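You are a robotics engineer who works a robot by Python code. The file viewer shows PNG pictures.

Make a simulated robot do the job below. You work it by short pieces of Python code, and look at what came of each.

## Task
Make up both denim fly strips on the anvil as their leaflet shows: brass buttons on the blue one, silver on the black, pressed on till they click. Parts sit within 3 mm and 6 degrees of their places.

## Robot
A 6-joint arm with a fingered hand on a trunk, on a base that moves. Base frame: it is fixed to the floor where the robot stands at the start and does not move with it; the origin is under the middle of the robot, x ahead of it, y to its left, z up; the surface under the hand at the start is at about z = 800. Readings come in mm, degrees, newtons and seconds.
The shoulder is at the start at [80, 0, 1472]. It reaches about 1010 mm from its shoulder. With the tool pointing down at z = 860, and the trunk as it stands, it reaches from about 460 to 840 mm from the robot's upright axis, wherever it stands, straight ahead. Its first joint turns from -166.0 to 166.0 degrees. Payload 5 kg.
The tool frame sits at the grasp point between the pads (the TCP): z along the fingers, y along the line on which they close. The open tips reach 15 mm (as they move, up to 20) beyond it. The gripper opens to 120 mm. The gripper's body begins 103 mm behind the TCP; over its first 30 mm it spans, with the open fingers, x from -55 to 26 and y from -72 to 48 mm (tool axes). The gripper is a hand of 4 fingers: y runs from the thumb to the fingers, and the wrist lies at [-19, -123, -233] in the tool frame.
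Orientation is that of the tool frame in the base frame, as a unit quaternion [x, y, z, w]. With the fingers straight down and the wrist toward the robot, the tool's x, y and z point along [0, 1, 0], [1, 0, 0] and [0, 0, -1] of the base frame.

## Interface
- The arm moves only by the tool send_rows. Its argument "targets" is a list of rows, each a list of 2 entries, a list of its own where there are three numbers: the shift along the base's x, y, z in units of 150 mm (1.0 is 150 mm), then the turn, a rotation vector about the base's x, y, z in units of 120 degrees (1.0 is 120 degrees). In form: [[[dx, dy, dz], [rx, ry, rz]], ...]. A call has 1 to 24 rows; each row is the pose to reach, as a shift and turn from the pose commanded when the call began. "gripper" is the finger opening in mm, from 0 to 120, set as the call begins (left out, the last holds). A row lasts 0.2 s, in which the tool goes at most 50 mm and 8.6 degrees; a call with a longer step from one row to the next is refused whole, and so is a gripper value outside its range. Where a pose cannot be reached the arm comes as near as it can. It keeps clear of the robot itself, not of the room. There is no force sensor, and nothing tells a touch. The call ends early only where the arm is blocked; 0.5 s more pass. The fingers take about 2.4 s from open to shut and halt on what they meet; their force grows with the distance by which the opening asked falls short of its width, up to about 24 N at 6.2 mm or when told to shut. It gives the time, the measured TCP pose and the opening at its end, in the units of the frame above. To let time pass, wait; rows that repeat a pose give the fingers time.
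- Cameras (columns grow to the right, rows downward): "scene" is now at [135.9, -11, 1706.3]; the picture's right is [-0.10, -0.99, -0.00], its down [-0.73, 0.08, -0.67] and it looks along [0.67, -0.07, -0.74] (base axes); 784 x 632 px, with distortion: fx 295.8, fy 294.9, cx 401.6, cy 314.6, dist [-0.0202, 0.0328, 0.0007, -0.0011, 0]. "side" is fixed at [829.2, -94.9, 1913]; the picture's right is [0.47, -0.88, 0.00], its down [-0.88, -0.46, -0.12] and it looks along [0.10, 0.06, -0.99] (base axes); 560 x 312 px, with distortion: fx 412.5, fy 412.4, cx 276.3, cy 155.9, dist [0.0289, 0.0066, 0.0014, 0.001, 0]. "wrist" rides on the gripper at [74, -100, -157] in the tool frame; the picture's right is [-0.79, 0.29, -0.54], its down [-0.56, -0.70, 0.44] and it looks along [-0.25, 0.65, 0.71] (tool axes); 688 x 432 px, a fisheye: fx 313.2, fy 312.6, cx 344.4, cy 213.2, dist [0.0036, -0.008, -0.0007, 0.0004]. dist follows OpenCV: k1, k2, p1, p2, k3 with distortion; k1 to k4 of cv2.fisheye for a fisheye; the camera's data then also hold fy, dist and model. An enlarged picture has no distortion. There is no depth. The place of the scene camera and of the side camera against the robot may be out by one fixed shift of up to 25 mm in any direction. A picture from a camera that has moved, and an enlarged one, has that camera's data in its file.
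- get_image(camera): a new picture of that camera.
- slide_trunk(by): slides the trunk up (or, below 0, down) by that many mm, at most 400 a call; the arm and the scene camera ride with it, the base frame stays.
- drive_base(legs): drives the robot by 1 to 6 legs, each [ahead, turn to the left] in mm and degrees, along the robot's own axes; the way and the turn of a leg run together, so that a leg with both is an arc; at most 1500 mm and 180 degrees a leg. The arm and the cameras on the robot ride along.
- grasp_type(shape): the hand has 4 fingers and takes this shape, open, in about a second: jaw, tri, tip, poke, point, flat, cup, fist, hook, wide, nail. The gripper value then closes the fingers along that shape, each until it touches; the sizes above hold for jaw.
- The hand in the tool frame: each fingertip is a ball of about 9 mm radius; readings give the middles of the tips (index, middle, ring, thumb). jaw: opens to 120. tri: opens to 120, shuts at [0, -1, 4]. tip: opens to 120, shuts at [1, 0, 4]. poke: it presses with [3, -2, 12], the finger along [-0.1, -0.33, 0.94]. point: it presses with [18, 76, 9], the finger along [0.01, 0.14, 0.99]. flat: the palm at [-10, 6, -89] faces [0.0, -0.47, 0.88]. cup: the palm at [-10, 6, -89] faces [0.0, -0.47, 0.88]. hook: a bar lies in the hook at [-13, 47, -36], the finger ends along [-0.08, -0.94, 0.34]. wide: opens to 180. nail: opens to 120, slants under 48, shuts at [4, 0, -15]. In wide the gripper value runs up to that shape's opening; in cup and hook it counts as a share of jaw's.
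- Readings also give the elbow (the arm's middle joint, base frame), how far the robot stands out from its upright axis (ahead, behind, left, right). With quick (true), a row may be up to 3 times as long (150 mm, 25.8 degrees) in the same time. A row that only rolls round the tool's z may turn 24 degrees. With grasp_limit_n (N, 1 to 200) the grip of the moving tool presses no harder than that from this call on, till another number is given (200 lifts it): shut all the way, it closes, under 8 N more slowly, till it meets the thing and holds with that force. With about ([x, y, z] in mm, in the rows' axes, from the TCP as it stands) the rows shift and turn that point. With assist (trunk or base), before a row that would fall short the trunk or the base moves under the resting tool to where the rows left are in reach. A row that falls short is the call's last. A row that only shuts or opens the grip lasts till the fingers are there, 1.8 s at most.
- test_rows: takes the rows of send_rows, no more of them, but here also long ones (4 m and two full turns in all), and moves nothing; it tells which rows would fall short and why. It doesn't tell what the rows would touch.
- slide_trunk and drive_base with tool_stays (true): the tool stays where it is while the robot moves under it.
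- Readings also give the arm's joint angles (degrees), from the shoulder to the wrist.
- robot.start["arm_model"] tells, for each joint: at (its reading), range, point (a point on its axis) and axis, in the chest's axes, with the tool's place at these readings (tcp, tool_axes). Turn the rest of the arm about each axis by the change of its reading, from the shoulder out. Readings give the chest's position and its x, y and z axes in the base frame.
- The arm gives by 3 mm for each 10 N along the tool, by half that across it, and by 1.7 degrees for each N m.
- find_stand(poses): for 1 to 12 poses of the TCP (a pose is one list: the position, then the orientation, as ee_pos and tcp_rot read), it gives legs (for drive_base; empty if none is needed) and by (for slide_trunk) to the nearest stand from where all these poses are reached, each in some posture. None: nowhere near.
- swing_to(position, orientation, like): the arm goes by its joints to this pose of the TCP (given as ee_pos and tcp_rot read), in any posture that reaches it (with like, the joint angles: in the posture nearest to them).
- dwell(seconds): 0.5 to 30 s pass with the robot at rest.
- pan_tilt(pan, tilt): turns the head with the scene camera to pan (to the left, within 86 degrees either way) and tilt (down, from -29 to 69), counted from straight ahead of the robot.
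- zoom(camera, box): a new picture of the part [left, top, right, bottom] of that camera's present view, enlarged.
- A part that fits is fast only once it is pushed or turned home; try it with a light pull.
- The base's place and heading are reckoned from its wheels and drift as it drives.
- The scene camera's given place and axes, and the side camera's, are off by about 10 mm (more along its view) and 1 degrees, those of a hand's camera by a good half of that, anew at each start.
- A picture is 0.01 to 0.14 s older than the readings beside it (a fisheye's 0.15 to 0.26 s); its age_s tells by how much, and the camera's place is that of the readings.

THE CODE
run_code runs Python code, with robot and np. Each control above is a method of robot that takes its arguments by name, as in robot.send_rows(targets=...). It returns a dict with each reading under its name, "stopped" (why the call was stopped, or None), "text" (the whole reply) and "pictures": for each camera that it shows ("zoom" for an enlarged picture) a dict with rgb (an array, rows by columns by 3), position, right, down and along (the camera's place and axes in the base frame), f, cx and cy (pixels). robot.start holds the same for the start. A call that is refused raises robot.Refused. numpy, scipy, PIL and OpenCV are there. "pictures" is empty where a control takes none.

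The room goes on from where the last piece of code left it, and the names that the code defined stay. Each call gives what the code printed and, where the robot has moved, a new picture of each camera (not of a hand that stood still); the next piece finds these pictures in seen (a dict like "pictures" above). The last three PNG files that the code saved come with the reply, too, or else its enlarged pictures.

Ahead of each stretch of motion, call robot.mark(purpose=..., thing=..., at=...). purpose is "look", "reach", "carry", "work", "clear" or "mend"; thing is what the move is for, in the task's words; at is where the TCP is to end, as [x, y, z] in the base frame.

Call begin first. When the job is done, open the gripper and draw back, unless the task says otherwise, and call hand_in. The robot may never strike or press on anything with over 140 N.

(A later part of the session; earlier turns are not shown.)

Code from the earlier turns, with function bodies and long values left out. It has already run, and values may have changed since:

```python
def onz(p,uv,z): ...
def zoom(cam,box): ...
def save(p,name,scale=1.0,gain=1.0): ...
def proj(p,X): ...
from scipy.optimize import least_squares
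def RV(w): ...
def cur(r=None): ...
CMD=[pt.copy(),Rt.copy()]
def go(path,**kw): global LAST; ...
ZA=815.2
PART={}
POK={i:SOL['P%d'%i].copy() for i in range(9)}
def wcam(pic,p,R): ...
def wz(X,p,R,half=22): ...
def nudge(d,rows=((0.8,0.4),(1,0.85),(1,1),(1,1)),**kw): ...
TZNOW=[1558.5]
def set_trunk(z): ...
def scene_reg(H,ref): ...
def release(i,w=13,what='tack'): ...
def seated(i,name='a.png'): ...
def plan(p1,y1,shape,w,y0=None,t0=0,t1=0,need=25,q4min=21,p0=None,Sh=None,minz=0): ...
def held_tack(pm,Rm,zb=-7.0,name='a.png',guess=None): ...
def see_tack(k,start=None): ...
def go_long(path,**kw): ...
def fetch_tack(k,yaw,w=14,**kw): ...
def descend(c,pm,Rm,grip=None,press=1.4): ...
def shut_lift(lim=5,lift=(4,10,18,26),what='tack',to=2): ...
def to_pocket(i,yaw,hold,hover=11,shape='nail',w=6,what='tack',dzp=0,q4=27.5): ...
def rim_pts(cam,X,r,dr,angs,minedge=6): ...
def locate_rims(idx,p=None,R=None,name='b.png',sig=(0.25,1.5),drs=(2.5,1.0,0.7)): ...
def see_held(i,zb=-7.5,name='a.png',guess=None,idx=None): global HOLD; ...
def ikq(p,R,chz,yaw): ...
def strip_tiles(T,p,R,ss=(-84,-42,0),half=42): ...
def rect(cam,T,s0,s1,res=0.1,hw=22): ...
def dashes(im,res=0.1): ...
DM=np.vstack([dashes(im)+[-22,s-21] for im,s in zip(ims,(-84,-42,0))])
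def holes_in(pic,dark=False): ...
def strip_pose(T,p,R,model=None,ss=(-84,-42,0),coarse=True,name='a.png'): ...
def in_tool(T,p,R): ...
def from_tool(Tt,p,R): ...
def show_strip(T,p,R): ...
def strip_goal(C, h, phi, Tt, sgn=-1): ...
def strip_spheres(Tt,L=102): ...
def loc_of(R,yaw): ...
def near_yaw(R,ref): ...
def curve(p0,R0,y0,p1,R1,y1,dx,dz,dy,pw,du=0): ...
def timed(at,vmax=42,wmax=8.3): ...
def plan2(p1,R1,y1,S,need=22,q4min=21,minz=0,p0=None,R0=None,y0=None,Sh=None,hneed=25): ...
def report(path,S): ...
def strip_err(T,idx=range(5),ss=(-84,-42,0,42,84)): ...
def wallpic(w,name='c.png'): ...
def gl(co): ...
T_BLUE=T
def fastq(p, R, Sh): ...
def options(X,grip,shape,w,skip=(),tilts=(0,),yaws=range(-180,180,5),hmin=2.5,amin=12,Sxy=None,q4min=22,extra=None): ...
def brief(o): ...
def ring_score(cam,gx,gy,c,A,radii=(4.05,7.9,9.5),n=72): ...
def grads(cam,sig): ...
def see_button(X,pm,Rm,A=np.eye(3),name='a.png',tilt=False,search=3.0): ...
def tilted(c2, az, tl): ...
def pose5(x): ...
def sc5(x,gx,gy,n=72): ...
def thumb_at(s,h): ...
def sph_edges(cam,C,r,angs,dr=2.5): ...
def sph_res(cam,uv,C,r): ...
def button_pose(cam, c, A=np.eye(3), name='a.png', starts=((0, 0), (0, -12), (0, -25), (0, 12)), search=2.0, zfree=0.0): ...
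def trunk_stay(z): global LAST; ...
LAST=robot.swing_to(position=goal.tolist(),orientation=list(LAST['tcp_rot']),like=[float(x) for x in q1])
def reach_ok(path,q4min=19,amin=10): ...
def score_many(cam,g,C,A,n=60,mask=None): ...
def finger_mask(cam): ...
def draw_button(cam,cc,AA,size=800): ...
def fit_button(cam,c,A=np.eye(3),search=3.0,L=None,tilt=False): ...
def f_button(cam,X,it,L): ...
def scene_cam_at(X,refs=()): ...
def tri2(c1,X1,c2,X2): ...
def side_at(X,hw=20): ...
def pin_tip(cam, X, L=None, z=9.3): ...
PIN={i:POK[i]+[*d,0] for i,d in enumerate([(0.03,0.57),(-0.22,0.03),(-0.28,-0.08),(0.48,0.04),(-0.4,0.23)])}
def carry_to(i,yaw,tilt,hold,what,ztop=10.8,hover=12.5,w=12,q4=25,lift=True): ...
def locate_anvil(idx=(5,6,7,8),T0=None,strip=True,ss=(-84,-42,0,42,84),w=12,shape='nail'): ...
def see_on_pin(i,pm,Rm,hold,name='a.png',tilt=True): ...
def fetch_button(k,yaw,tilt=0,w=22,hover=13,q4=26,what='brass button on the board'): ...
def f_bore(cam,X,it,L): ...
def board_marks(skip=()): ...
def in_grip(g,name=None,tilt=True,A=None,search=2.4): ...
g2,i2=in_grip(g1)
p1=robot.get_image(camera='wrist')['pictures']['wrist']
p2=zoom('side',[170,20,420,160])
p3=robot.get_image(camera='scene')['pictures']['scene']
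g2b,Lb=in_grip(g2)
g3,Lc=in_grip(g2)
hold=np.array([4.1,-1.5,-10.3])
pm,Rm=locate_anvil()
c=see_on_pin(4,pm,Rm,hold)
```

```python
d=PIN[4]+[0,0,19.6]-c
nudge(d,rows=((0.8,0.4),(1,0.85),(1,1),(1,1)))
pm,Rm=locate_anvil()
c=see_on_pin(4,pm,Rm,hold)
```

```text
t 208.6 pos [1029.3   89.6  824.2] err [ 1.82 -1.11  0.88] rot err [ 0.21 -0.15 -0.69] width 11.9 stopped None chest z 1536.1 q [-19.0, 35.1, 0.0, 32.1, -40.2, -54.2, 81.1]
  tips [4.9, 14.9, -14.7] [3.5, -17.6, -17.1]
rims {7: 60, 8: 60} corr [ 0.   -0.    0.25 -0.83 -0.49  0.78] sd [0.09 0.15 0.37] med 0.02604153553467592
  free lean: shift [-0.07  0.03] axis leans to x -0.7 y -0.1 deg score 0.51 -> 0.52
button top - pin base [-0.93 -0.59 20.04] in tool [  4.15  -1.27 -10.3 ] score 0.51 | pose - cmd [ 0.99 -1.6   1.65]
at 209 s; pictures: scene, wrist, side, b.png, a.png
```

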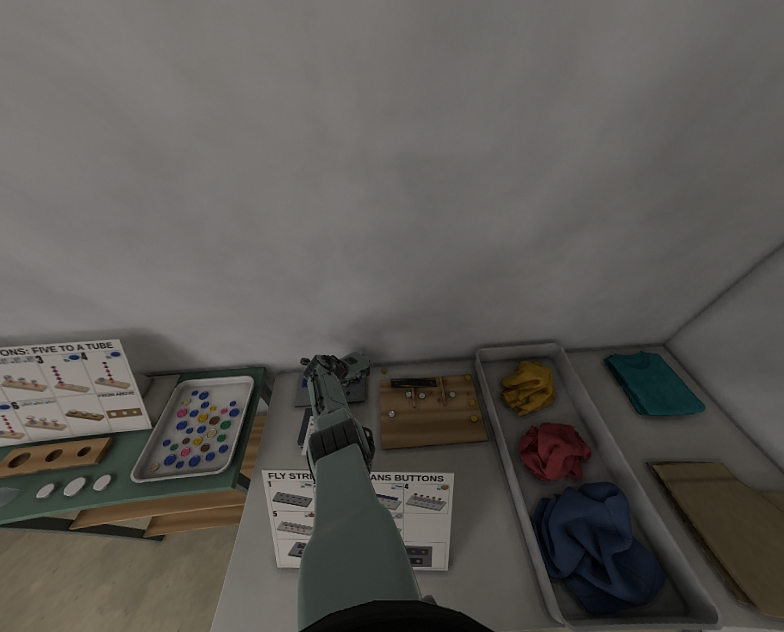

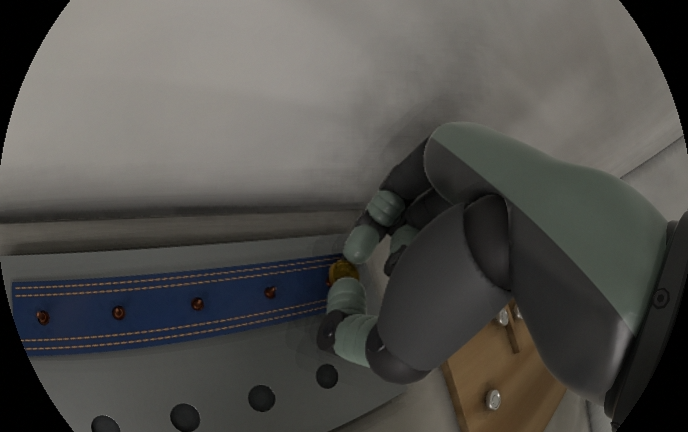

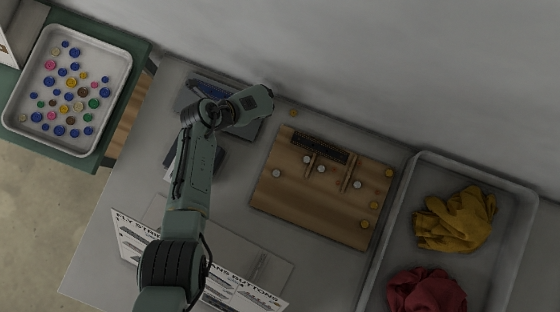

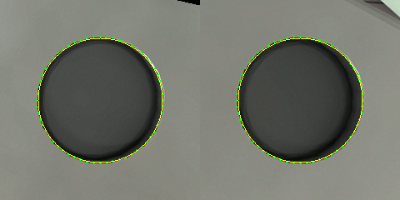

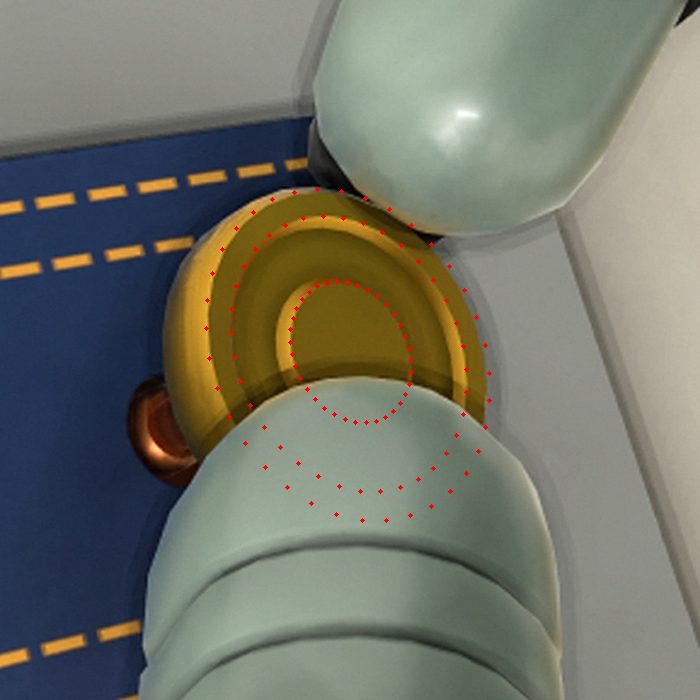

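```python
nudge([0.4,0.5,-6.0],rows=((0.9,0.25),(1,0.6),(1,0.9),(1,1),(1,1)))
pm,Rm=locate_anvil()
c=see_on_pin(4,pm,Rm,hold)
```

```text
t 209.7 pos [1028.    90.4  817.7] err [ 0.12 -0.81  0.38] rot err [ 0.11 -0.2  -0.54] width 11.9 stopped None chest z 1536.1 q [-19.1, 36.9, 0.0, 27.3, -41.7, -51.9, 83.6]
  tips [4.9, 14.9, -14.7] [3.5, -17.6, -17.1]
rims {6: 60, 7: 60, 8: 60} corr [-0.01 -0.02  0.17  0.47 -0.39  0.3 ] sd [0.06 0.07 0.3 ] med 0.029772746228560187
  free lean: shift [0.04 0.  ] axis leans to x -0.6 y -0.9 deg score 0.52 -> 0.53
button top - pin base [-1.02  0.33 13.05] in tool [  4.11  -1.32 -10.3 ] score 0.52 | pose - cmd [ 0.58 -1.21  0.67]
at 210 s; pictures: scene, wrist, side, b.png, a.png
```

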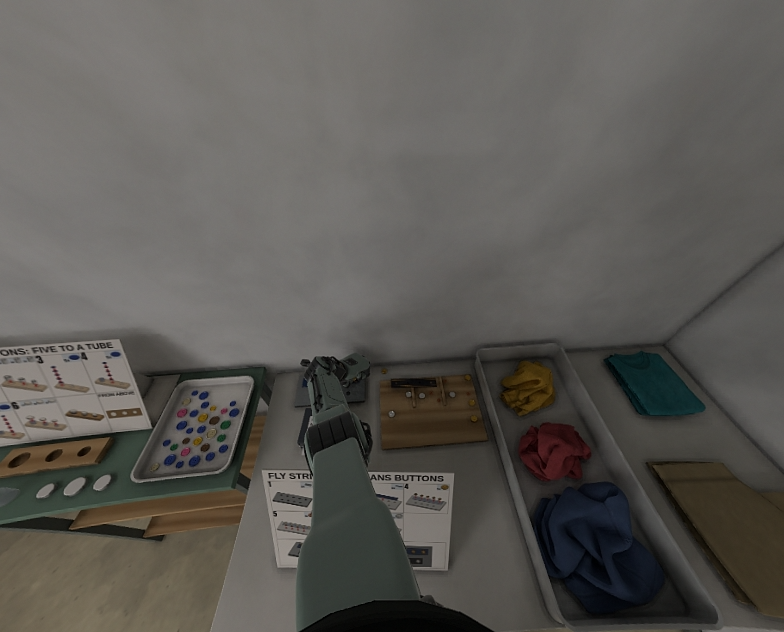

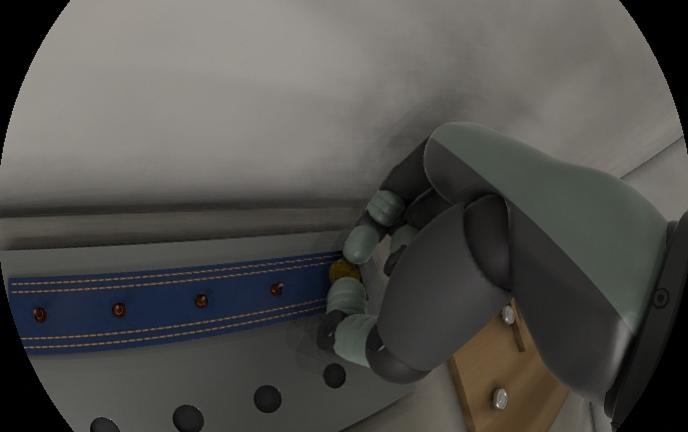

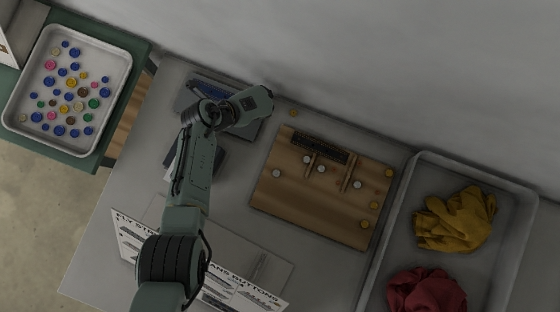

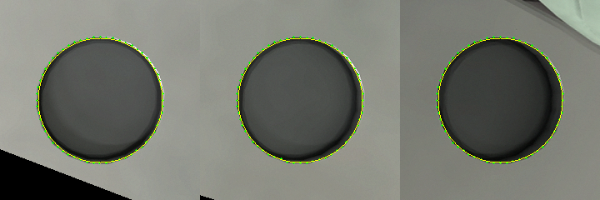

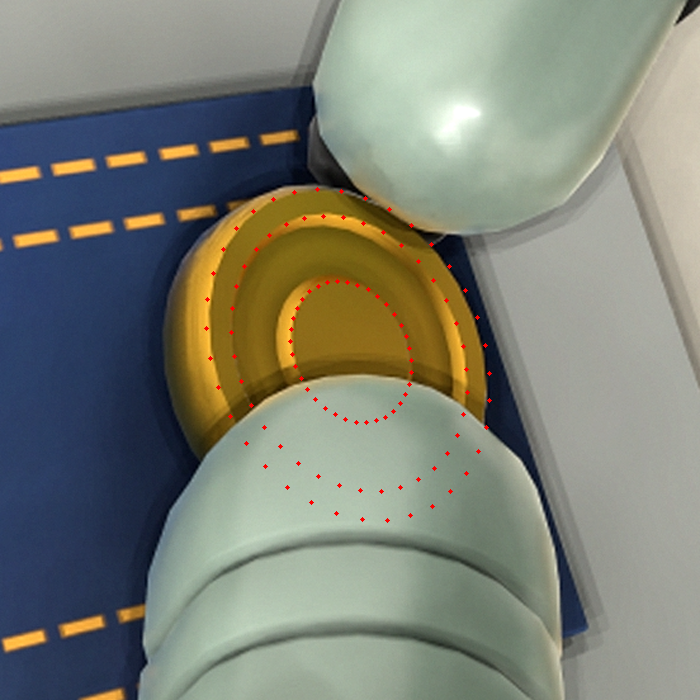

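```python
robot.mark(purpose='work',thing='press the brass button onto its tack',at=(pm+[0,0,-3]).tolist())
nudge([0.5,-0.2,-3.6],rows=((0.9,0.4),(1,0.8),(1,1),(1,1),(1,1)))
pm,Rm=locate_anvil()
c=see_on_pin(4,pm,Rm,hold)
```

```text
t 210.8 pos [1030.7   91.7  815.6] err [2.32 0.69 1.88] rot err [ 0.26 -0.25 -0.69] width 12.3 stopped None chest z 1536.1 q [-19.0, 38.1, 0.0, 24.4, -42.6, -50.7, 85.1]
  tips [4.9, 14.9, -14.7] [3.5, -17.6, -17.1]
rims {7: 60, 8: 60} corr [-0.01 -0.02  0.23 -0.42 -1.57  1.24] sd [0.08 0.16 0.38] med 0.026575874505454067
  free lean: shift [-0.02  0.02] axis leans to x -1.3 y -0.4 deg score 0.55 -> 0.55
button top - pin base [ 0.88  0.28 11.9 ] in tool [  4.04  -1.17 -10.3 ] score 0.55 | pose - cmd [ 1.9  -0.88  3.11]
at 211 s; pictures: scene, wrist, side, b.png, a.png
```

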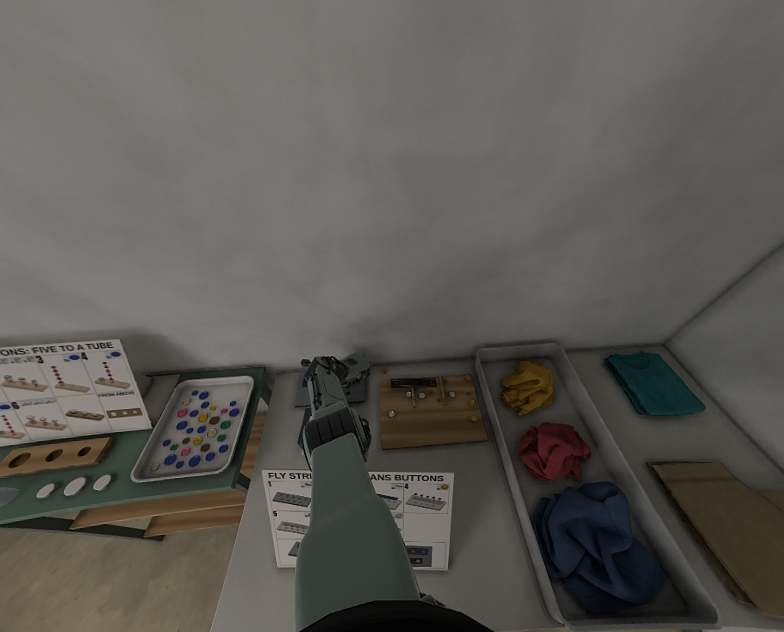

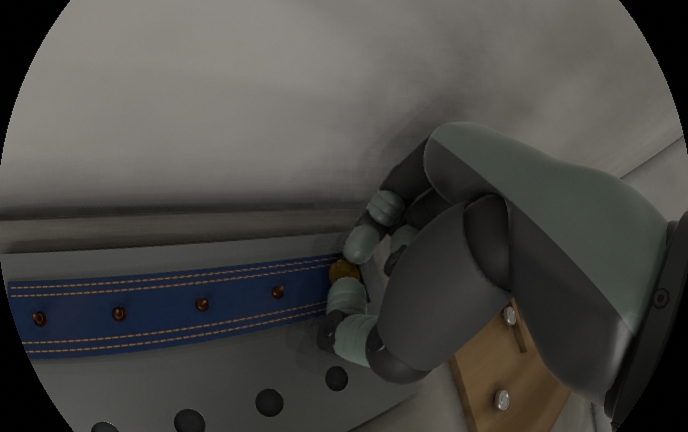

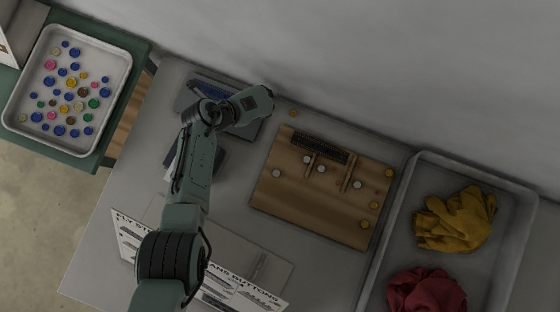

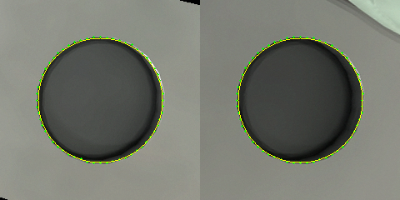

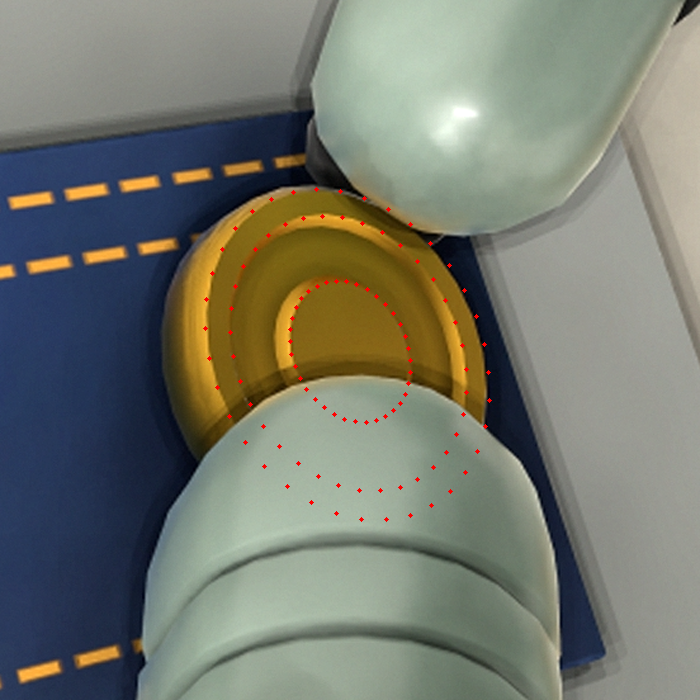

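```python
def locate2(idx=(5,6,7,8),T=None,ss=(-84,-42,0,42,84),model=None,free=False,p=None,R=None,name=None,sig=(0.3,1.8),pr=True):
    T=T_BLUE if T is None else T;model=DM if model is None else model
    if p is None: p,R=cur()
    p0,R0=p.copy(),R.copy();pics={i:wz(POK[i],p,R,24) for i in idx};pics={i:q for i,q in pics.items() if q is not None}
    tiles={s:wz(T[0]+T[1]@[0,s,0],p,R,42) for s in ss};tiles={s:q for s,q in tiles.items() if q is not None}
    x=np.zeros(12);pri=np.array([*[sig[0]]*3,*[sig[1]]*3,*([3,3,0.5,1,1,3] if free else [0.02,0.02,0.3,0.7,0.7,0.03])])
    def mk(x): return p0+x[3:6],RV(x[:3])@R0,(T[0]+T[1]@x[9:12],T[1]@RV(x[6:9]))
    for it,dr in enumerate((3.2,1.2,0.7,0.7)):
        p,R,Tx=mk(x)
        E={i:rim_pts(wcam(q,p,R),POK[i],7.55,dr,np.arange(0,360,6.)) for i,q in pics.items()};E={i:e for i,e in E.items() if len(e)>=5};obs=[];I=[]
        if it>0 or not E:
            for s,q in tiles.items():
                c=wcam(q,p,R);im=rect(c,Tx,s-21,s+21);I.append(im);d=dashes(im)+[-22,s-21]
                if not len(d): continue
                D=np.linalg.norm(d[:,None]-model[None],axis=2);j=D.argmin(1);ok=D.min(1)<(1.7 if it<3 else 0.6)
                if ok.any(): obs.append((q,model[j[ok]],proj(c,Tx[0]+np.c_[d[ok],np.zeros(ok.sum())]@Tx[1].T)))
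        def res(x):
            pp,RR,TT=mk(x)
            return np.concatenate([(np.linalg.norm(onz(wcam(pics[i],pp,RR),e,ZA)[:,:2]-POK[i][:2],axis=1)-7.55)/0.2 for i,e in E.items()]+[((proj(wcam(q,pp,RR),TT[0]+np.c_[M,np.zeros(len(M))]@TT[1].T)-uv)/q['f']*200).ravel()/0.15 for q,M,uv in obs]+[x/pri])
        f=least_squares(res,x,loss='soft_l1',f_scale=0.8);x=f.x
    p,R,Tx=mk(x);sd=np.sqrt(np.diag(np.linalg.inv(f.jac.T@f.jac)))
    if pr: print('rims',list(E),'dashes',[len(o[1]) for o in obs],'corr',x[:6],'sd',sd[3:6],'strip change',x[6:],'med %.2f'%np.median(np.abs(f.fun[:-12])))
    if name and I: save(np.hstack(I),name,0.7,2.0)
    return p,R,Tx
pm,Rm,Tx=locate2(name='b.png')
c=see_on_pin(4,pm,Rm,hold)
```

```text
rims [7, 8] dashes [38, 44, 37] corr [-0.21 -0.02  0.26 -0.42 -1.59  1.22] sd [0.06 0.09 0.1 ] strip change [-0.    0.    0.06  0.38 -0.22 -0.  ] med 0.19
  free lean: shift [-0.03  0.01] axis leans to x -1.6 y -0.1 deg score 0.55 -> 0.54
button top - pin base [ 0.88  0.3  11.88] in tool [  4.05  -1.17 -10.3 ] score 0.55 | pose - cmd [ 1.9  -0.91  3.1 ]
at 211 s; pictures: b.png, a.png
```

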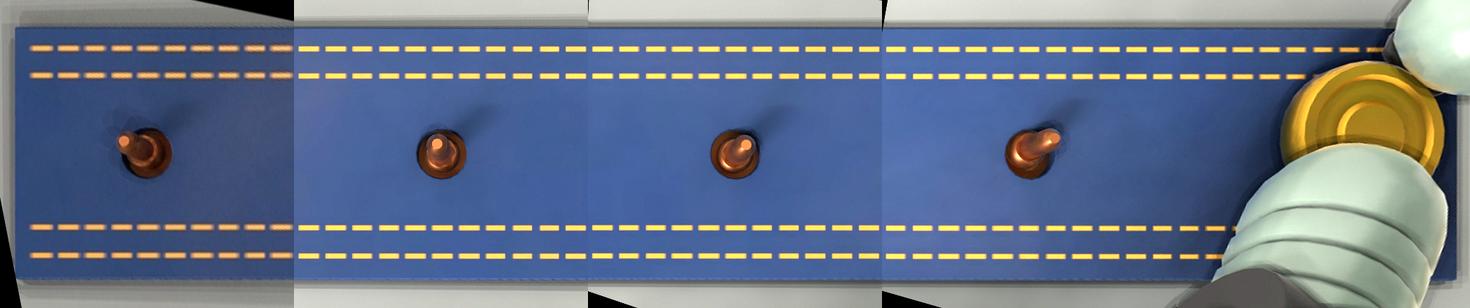

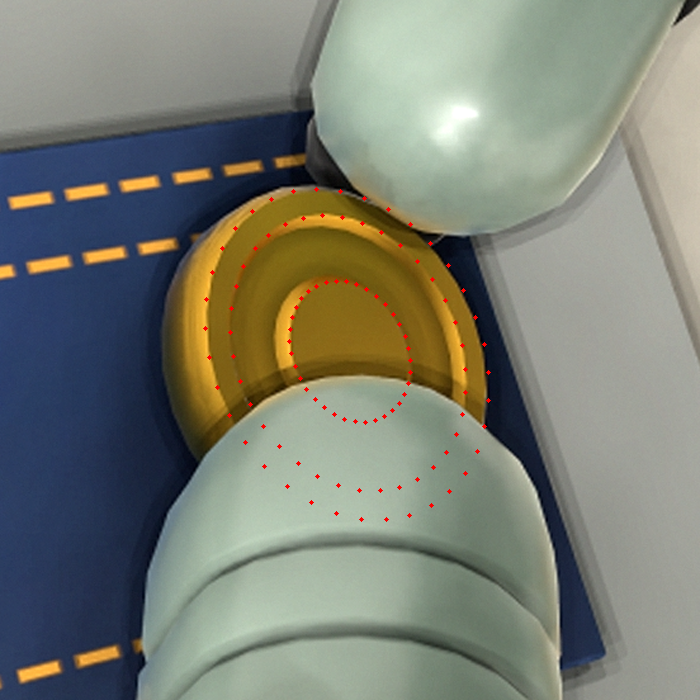

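```python
set_trunk(TZNOW[0]-4)
print(LAST['width'],LAST['fingertips'])
pm,Rm,Tx=locate2()
c=see_on_pin(4,pm,Rm,hold)
```

```text
trunk -4.0 pos [1030.5, 91.7, 814.9] err [2.12 0.69 5.18] chest z 1533.1 q [-19.0, 38.3, 0.0, 24.5, -42.6, -50.7, 85.0] None
13.3 [[4.9, 14.9, -14.7], [-11.4, -3.6, -64.6], [-33.0, -6.4, -73.5], [2.8, -18.6, -16.8]]
rims [7, 8] dashes [37, 44, 37] corr [-0.3   0.21  0.3   0.28 -1.43  0.72] sd [0.06 0.09 0.1 ] strip change [-0.    0.    0.15  0.26 -0.21 -0.  ] med 0.17
  free lean: shift [-0.11  0.08] axis leans to x -1.5 y 1.0 deg score 0.54 -> 0.57
button top - pin base [ 1.35 -0.11 10.67] in tool [  3.56  -0.88 -10.3 ] score 0.54 | pose - cmd [ 2.4  -0.74  5.9 ]
at 211 s; pictures: scene, wrist, side, a.png
```

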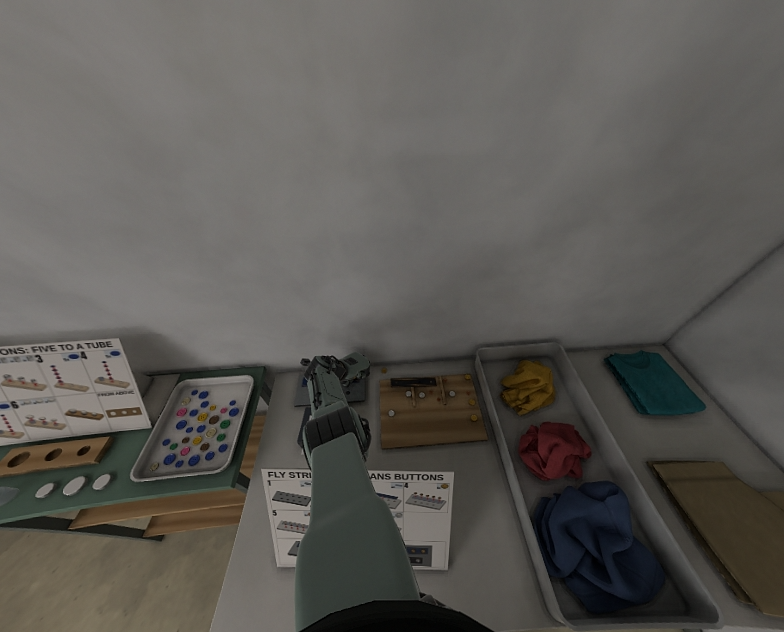

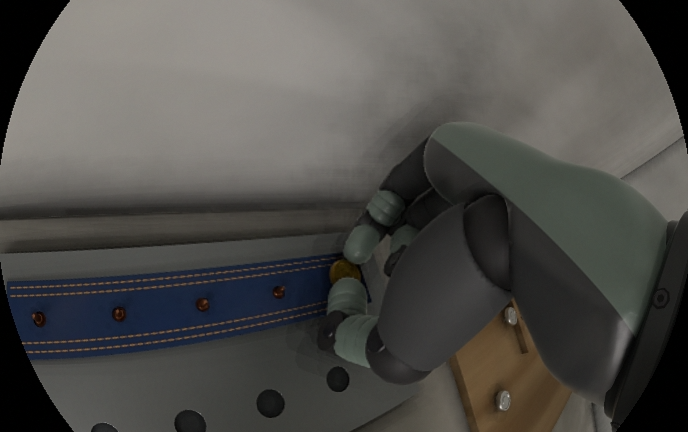

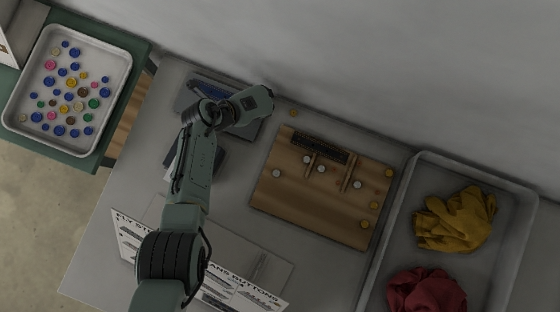

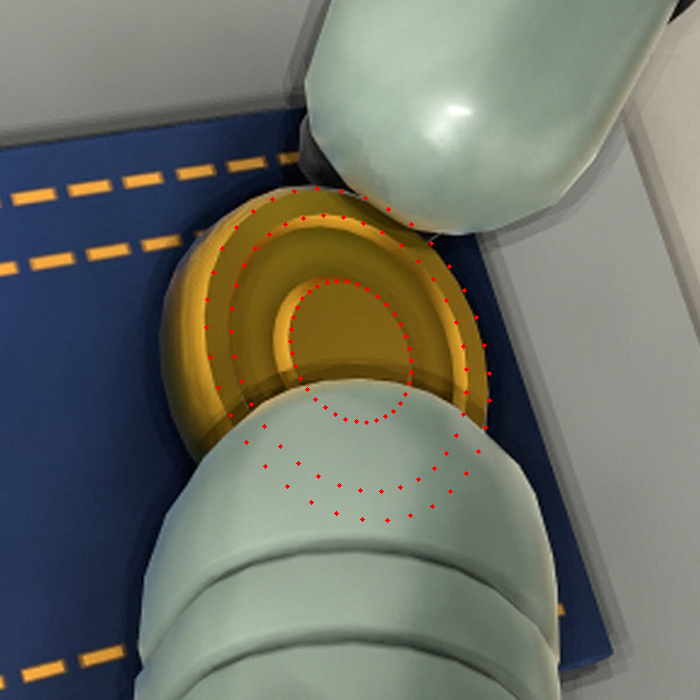

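```python
PIC_17=wz(c,pm,Rm,32);POSE_17=(pm.copy(),Rm.copy())
nudge([-1.0,0.2,-3.5],rows=((0.7,0.3),(1,0.7),(1,1),(1,1),(1,1)),gripper=0,grasp_limit_n=12)
pm,Rm,Tx=locate2()
c=see_on_pin(4,pm,Rm,hold)
```

```text
t 212.4 pos [1030.3   92.1  813.4] err [2.92 0.89 7.18] rot err [ 0.43 -0.55 -0.64] width 15.7 stopped None chest z 1532.1 q [-19.1, 39.7, 0.0, 21.2, -43.6, -49.3, 86.7]
  tips [5.0, 14.9, -16.1] [1.3, -17.5, -18.1]
rims [7, 8] dashes [37, 44, 37] corr [-0.18  0.15  0.22  0.73 -0.92  0.39] sd [0.06 0.09 0.1 ] strip change [-0.    0.    0.2   0.16 -0.21 -0.  ] med 0.18
  free lean: shift [ 0.04 -0.04] axis leans to x -0.2 y 0.3 deg score 0.50 -> 0.50
button top - pin base [ 2.05 -1.05  8.86] in tool [  2.3    0.51 -10.31] score 0.50 | pose - cmd [ 3.65 -0.04  7.57]
at 212 s; pictures: scene, wrist, side, a.png
```

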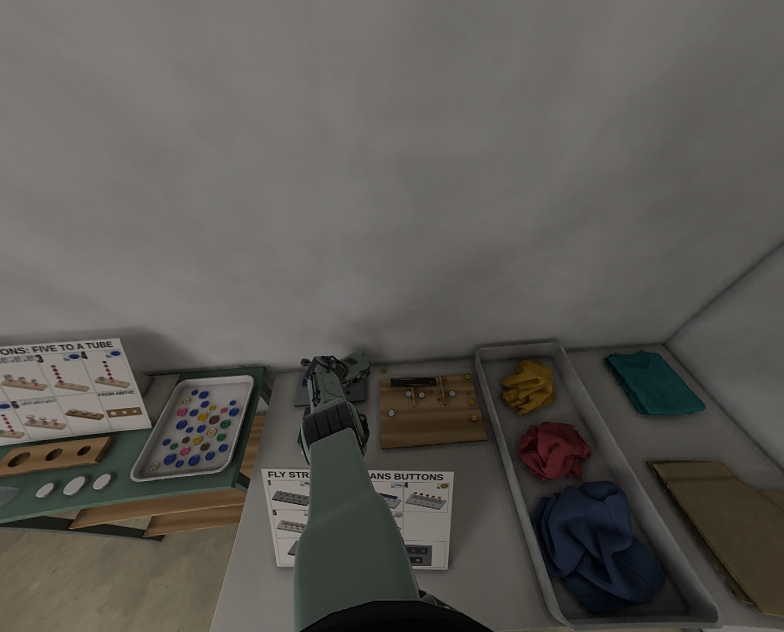

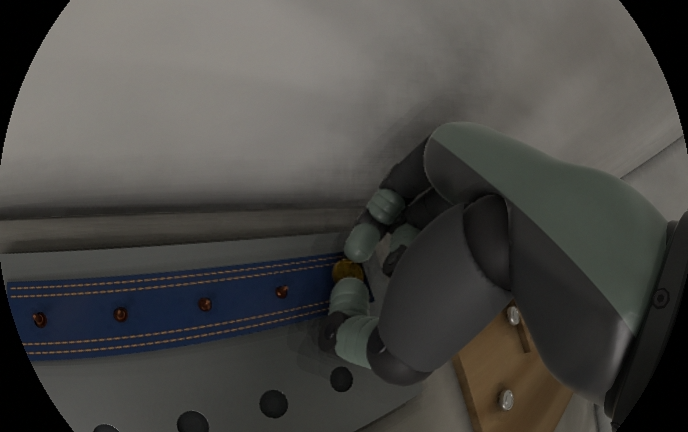

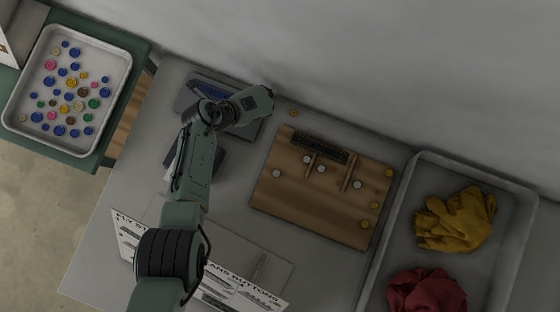

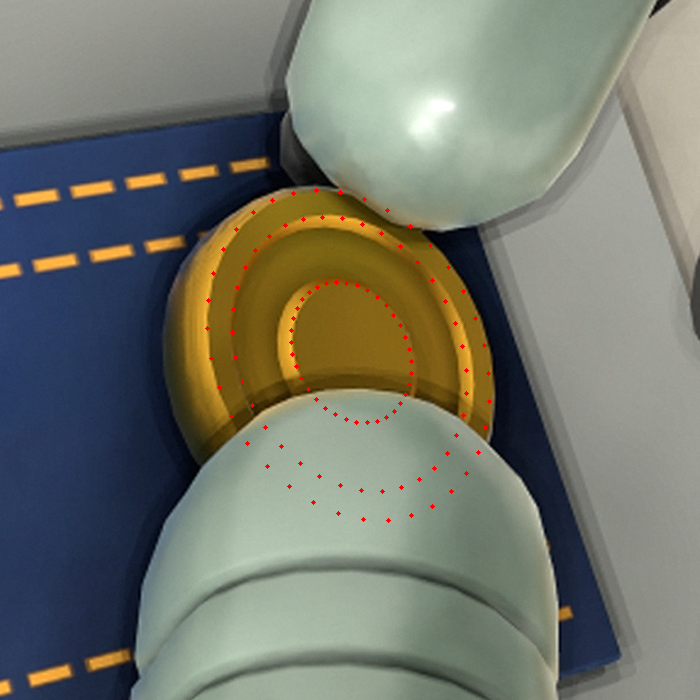

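```python
hold=np.array([4.1,-1.35,-10.2])
tgt=PIN[4]+[0.4,0.1,12.5]-Rm@hold-np.array([1.3,-1.1,0.9]);d=tgt-CMD[0];print(d)
robot.mark(purpose='work',thing='light pull on the brass button',at=(tgt+[1.3,-1.1,0.9]).tolist())
nudge(d,rows=((0.3,0.3),(0.6,0.6),(0.9,0.85),(1,1),(1,1),(1,1)),gripper=0,grasp_limit_n=5)
pm,Rm,Tx=locate2(free=True,idx=(5,6,7,8),name='b.png')
c=see_on_pin(4,pm,Rm,hold)
print([round(float((Tx[0]+Tx[1]@[0,s,0])[2]-T_BLUE[0][2]),2) for s in (-84,0,84)])
```

```text
[ 1.26 -0.31 10.41]
t 214.0 pos [1030.4   89.9  818.2] err [ 1.76 -1.    1.57] rot err [ 0.16 -0.3  -0.54] width 11.4 stopped None chest z 1533.2 q [-19.0, 36.4, 0.0, 29.0, -41.1, -52.8, 82.5]
  tips [5.4, 14.6, -15.0] [3.4, -18.4, -15.4]
rims [7, 8] dashes [38, 44, 37] corr [-0.01  0.01  0.15 -0.75  0.01  0.21] sd [0.06 0.13 0.34] strip change [-0.06  5.44  0.07  0.18 -0.24  2.03] med 0.17
  free lean: shift [-0.04  0.09] axis leans to x 0.2 y 1.8 deg score 0.48 -> 0.50
button top - pin base [ 0.11  0.24 13.37] in tool [  4.1   -1.37 -10.2 ] score 0.48 | pose - cmd [ 1.01 -0.99  1.78]
[1.99, 2.03, 2.07]
at 214 s; pictures: scene, wrist, side, b.png, a.png
```

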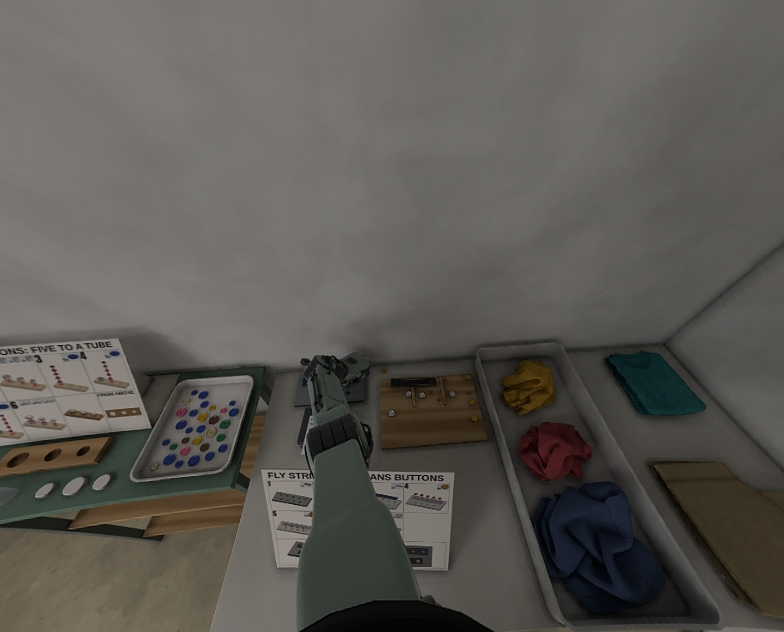

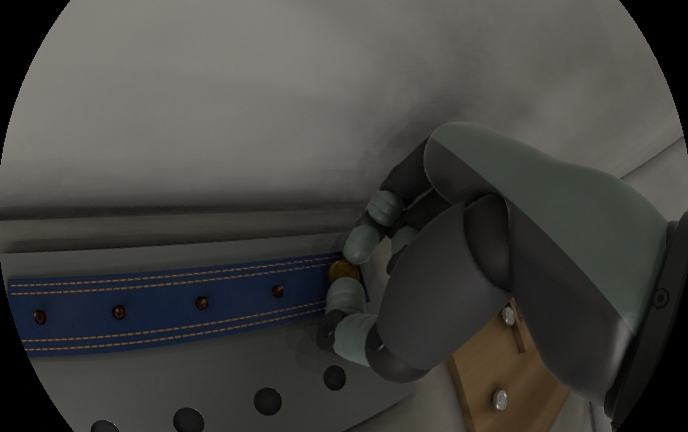

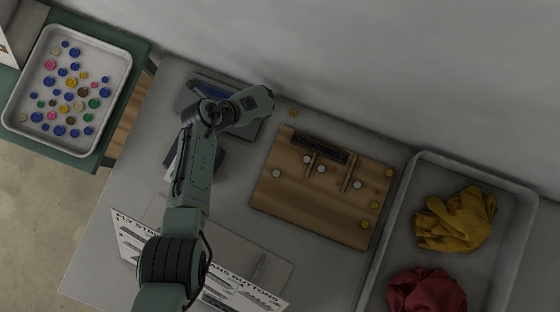

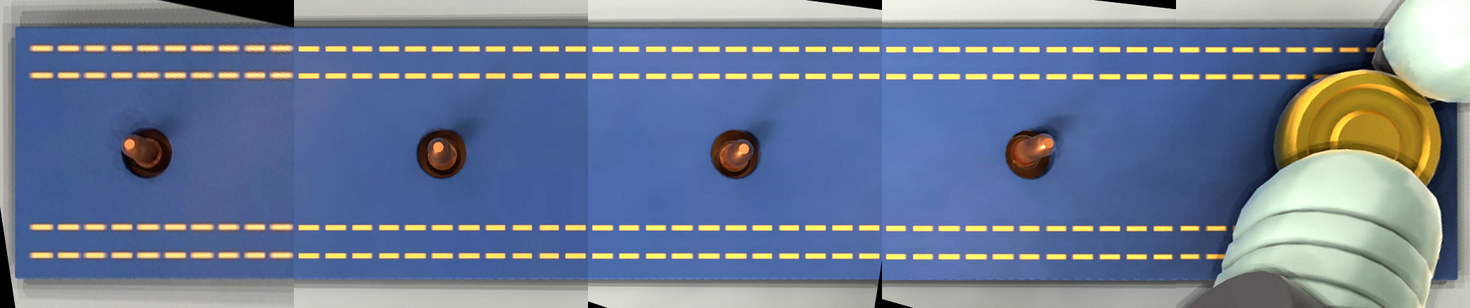

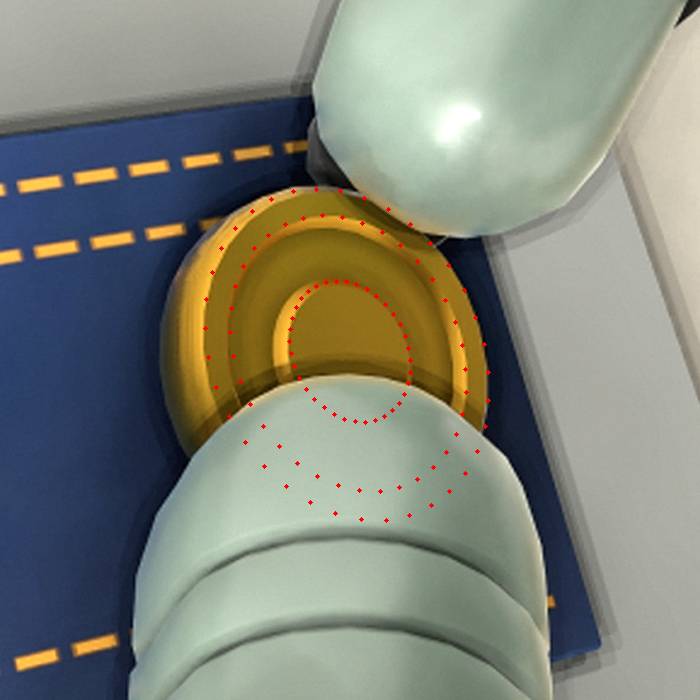

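```python
nudge([0,0,-2.8],rows=((0.5,0.5),(1,1),(1,1),(1,1)))
pm,Rm,Tx=locate2(free=True,idx=(5,6,7,8))
c=see_on_pin(4,pm,Rm,hold)
print([round(float((Tx[0]+Tx[1]@[0,s,0])[2]-T_BLUE[0][2]),2) for s in (-84,0,84)])
```

```text
t 215.1 pos [1030.1   91.7  816.1] err [1.46 0.8  2.27] rot err [ 0.32 -0.35 -0.54] width 11.5 stopped None chest z 1532.8 q [-18.9, 37.2, 0.0, 26.9, -41.7, -51.7, 83.5]
  tips [5.6, 12.4, -14.9] [3.4, -18.4, -15.4]
rims [7, 8] dashes [37, 44, 37] corr [-0.03 -0.01  0.18  0.4  -1.86  0.58] sd [0.06 0.13 0.33] strip change [-0.2   0.25 -0.15  0.17 -0.19  0.38] med 0.18
  free lean: shift [ 0.02 -0.  ] axis leans to x 0.8 y 0.5 deg score 0.51 -> 0.51
button top - pin base [ 0.72  0.01 11.65] in tool [  3.87  -1.48 -10.2 ] score 0.51 | pose - cmd [ 1.85 -1.06  2.85]
[0.54, 0.38, 0.22]
at 215 s; pictures: scene, wrist, side, a.png
```

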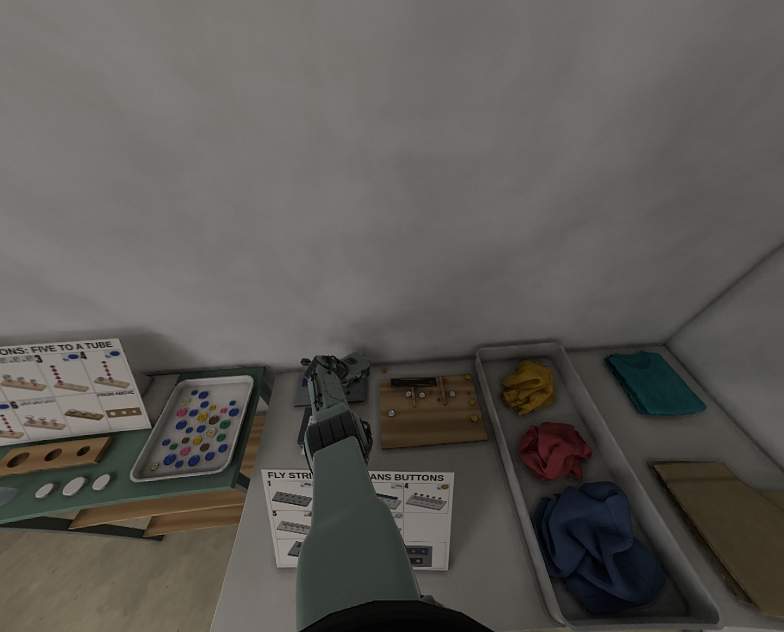

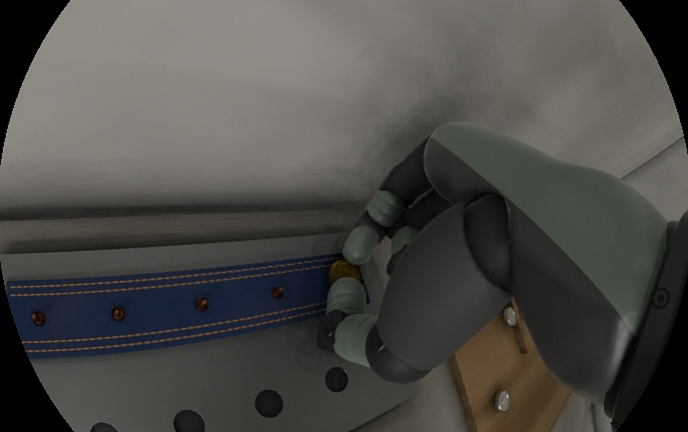

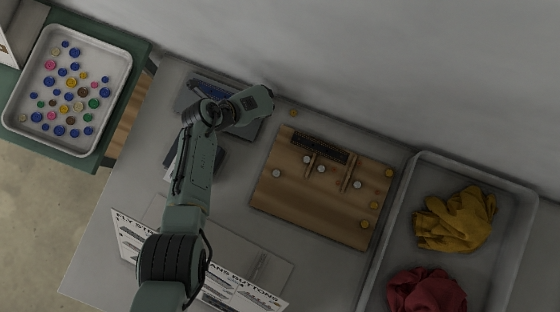

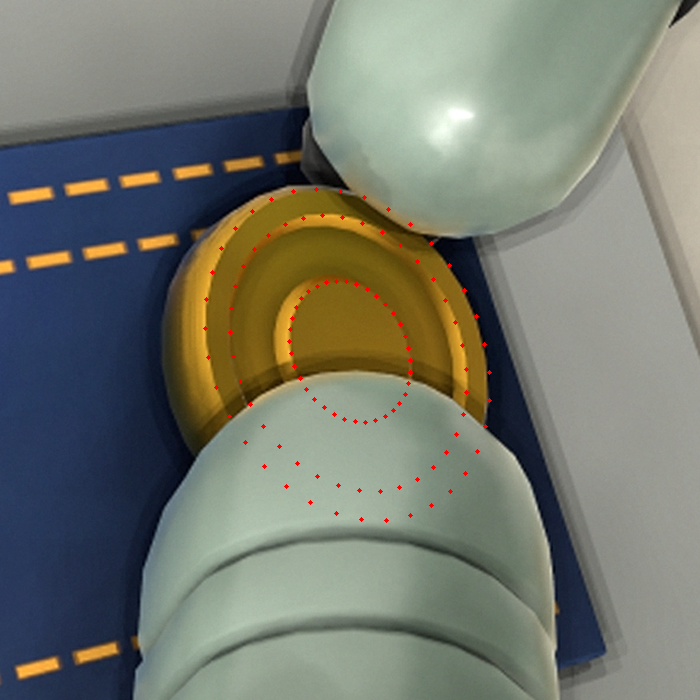

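```python
robot.mark(purpose='clear',thing='brass button on the blue strip',at=(pm+[0,0,12]).tolist())
go([(CMD[0]+[0,0,d],CMD[1]) for d in (0.5,0.5,1.5,6,12,12)],gripper=22)
pm,Rm,Tx=locate2(free=True,idx=(5,6,7,8),name='b.png')
print([round(float((Tx[0]+Tx[1]@[0,s,0])[2]-T_BLUE[0][2]),2) for s in (-84,0,84)])
pm,Rm,Tx=locate2()
c=see_button(PIN[4]+[0,0,11.2],pm,Rm,tilt=True)
```

```text
t 217.7 pos [1029.9   91.4  828.3] err [1.26 0.5  2.47] rot err [ 0.11 -0.2  -0.64] width 23.0 stopped None chest z 1532.7 q [-19.0, 34.3, 0.0, 34.7, -39.4, -55.6, 79.6]
  tips [4.1, 20.3, -15.0] [1.2, -21.1, -17.4]
rims [6, 7, 8] dashes [37, 44, 37] corr [-0.   -0.04  0.24 -0.37 -2.04 -0.18] sd [0.08 0.07 0.29] strip change [-0.05  0.12 -0.   -0.06 -0.09  0.07] med 0.17
[0.01, 0.07, 0.12]
rims [6, 7, 8] dashes [37, 44, 37] corr [-0.04  0.03  0.24 -0.35 -2.03 -0.22] sd [0.05 0.06 0.1 ] strip change [-0.    0.    0.   -0.06 -0.1  -0.  ] med 0.17
  free lean: shift [0.01 0.01] axis leans to x -0.1 y 0.3 deg score 0.65 -> 0.65
button - expected [ 0.65 -0.06  0.  ] in tool [ 4.6  -1.    1.64] score 0.65
at 218 s; pictures: scene, wrist, side, b.png, a.png
```

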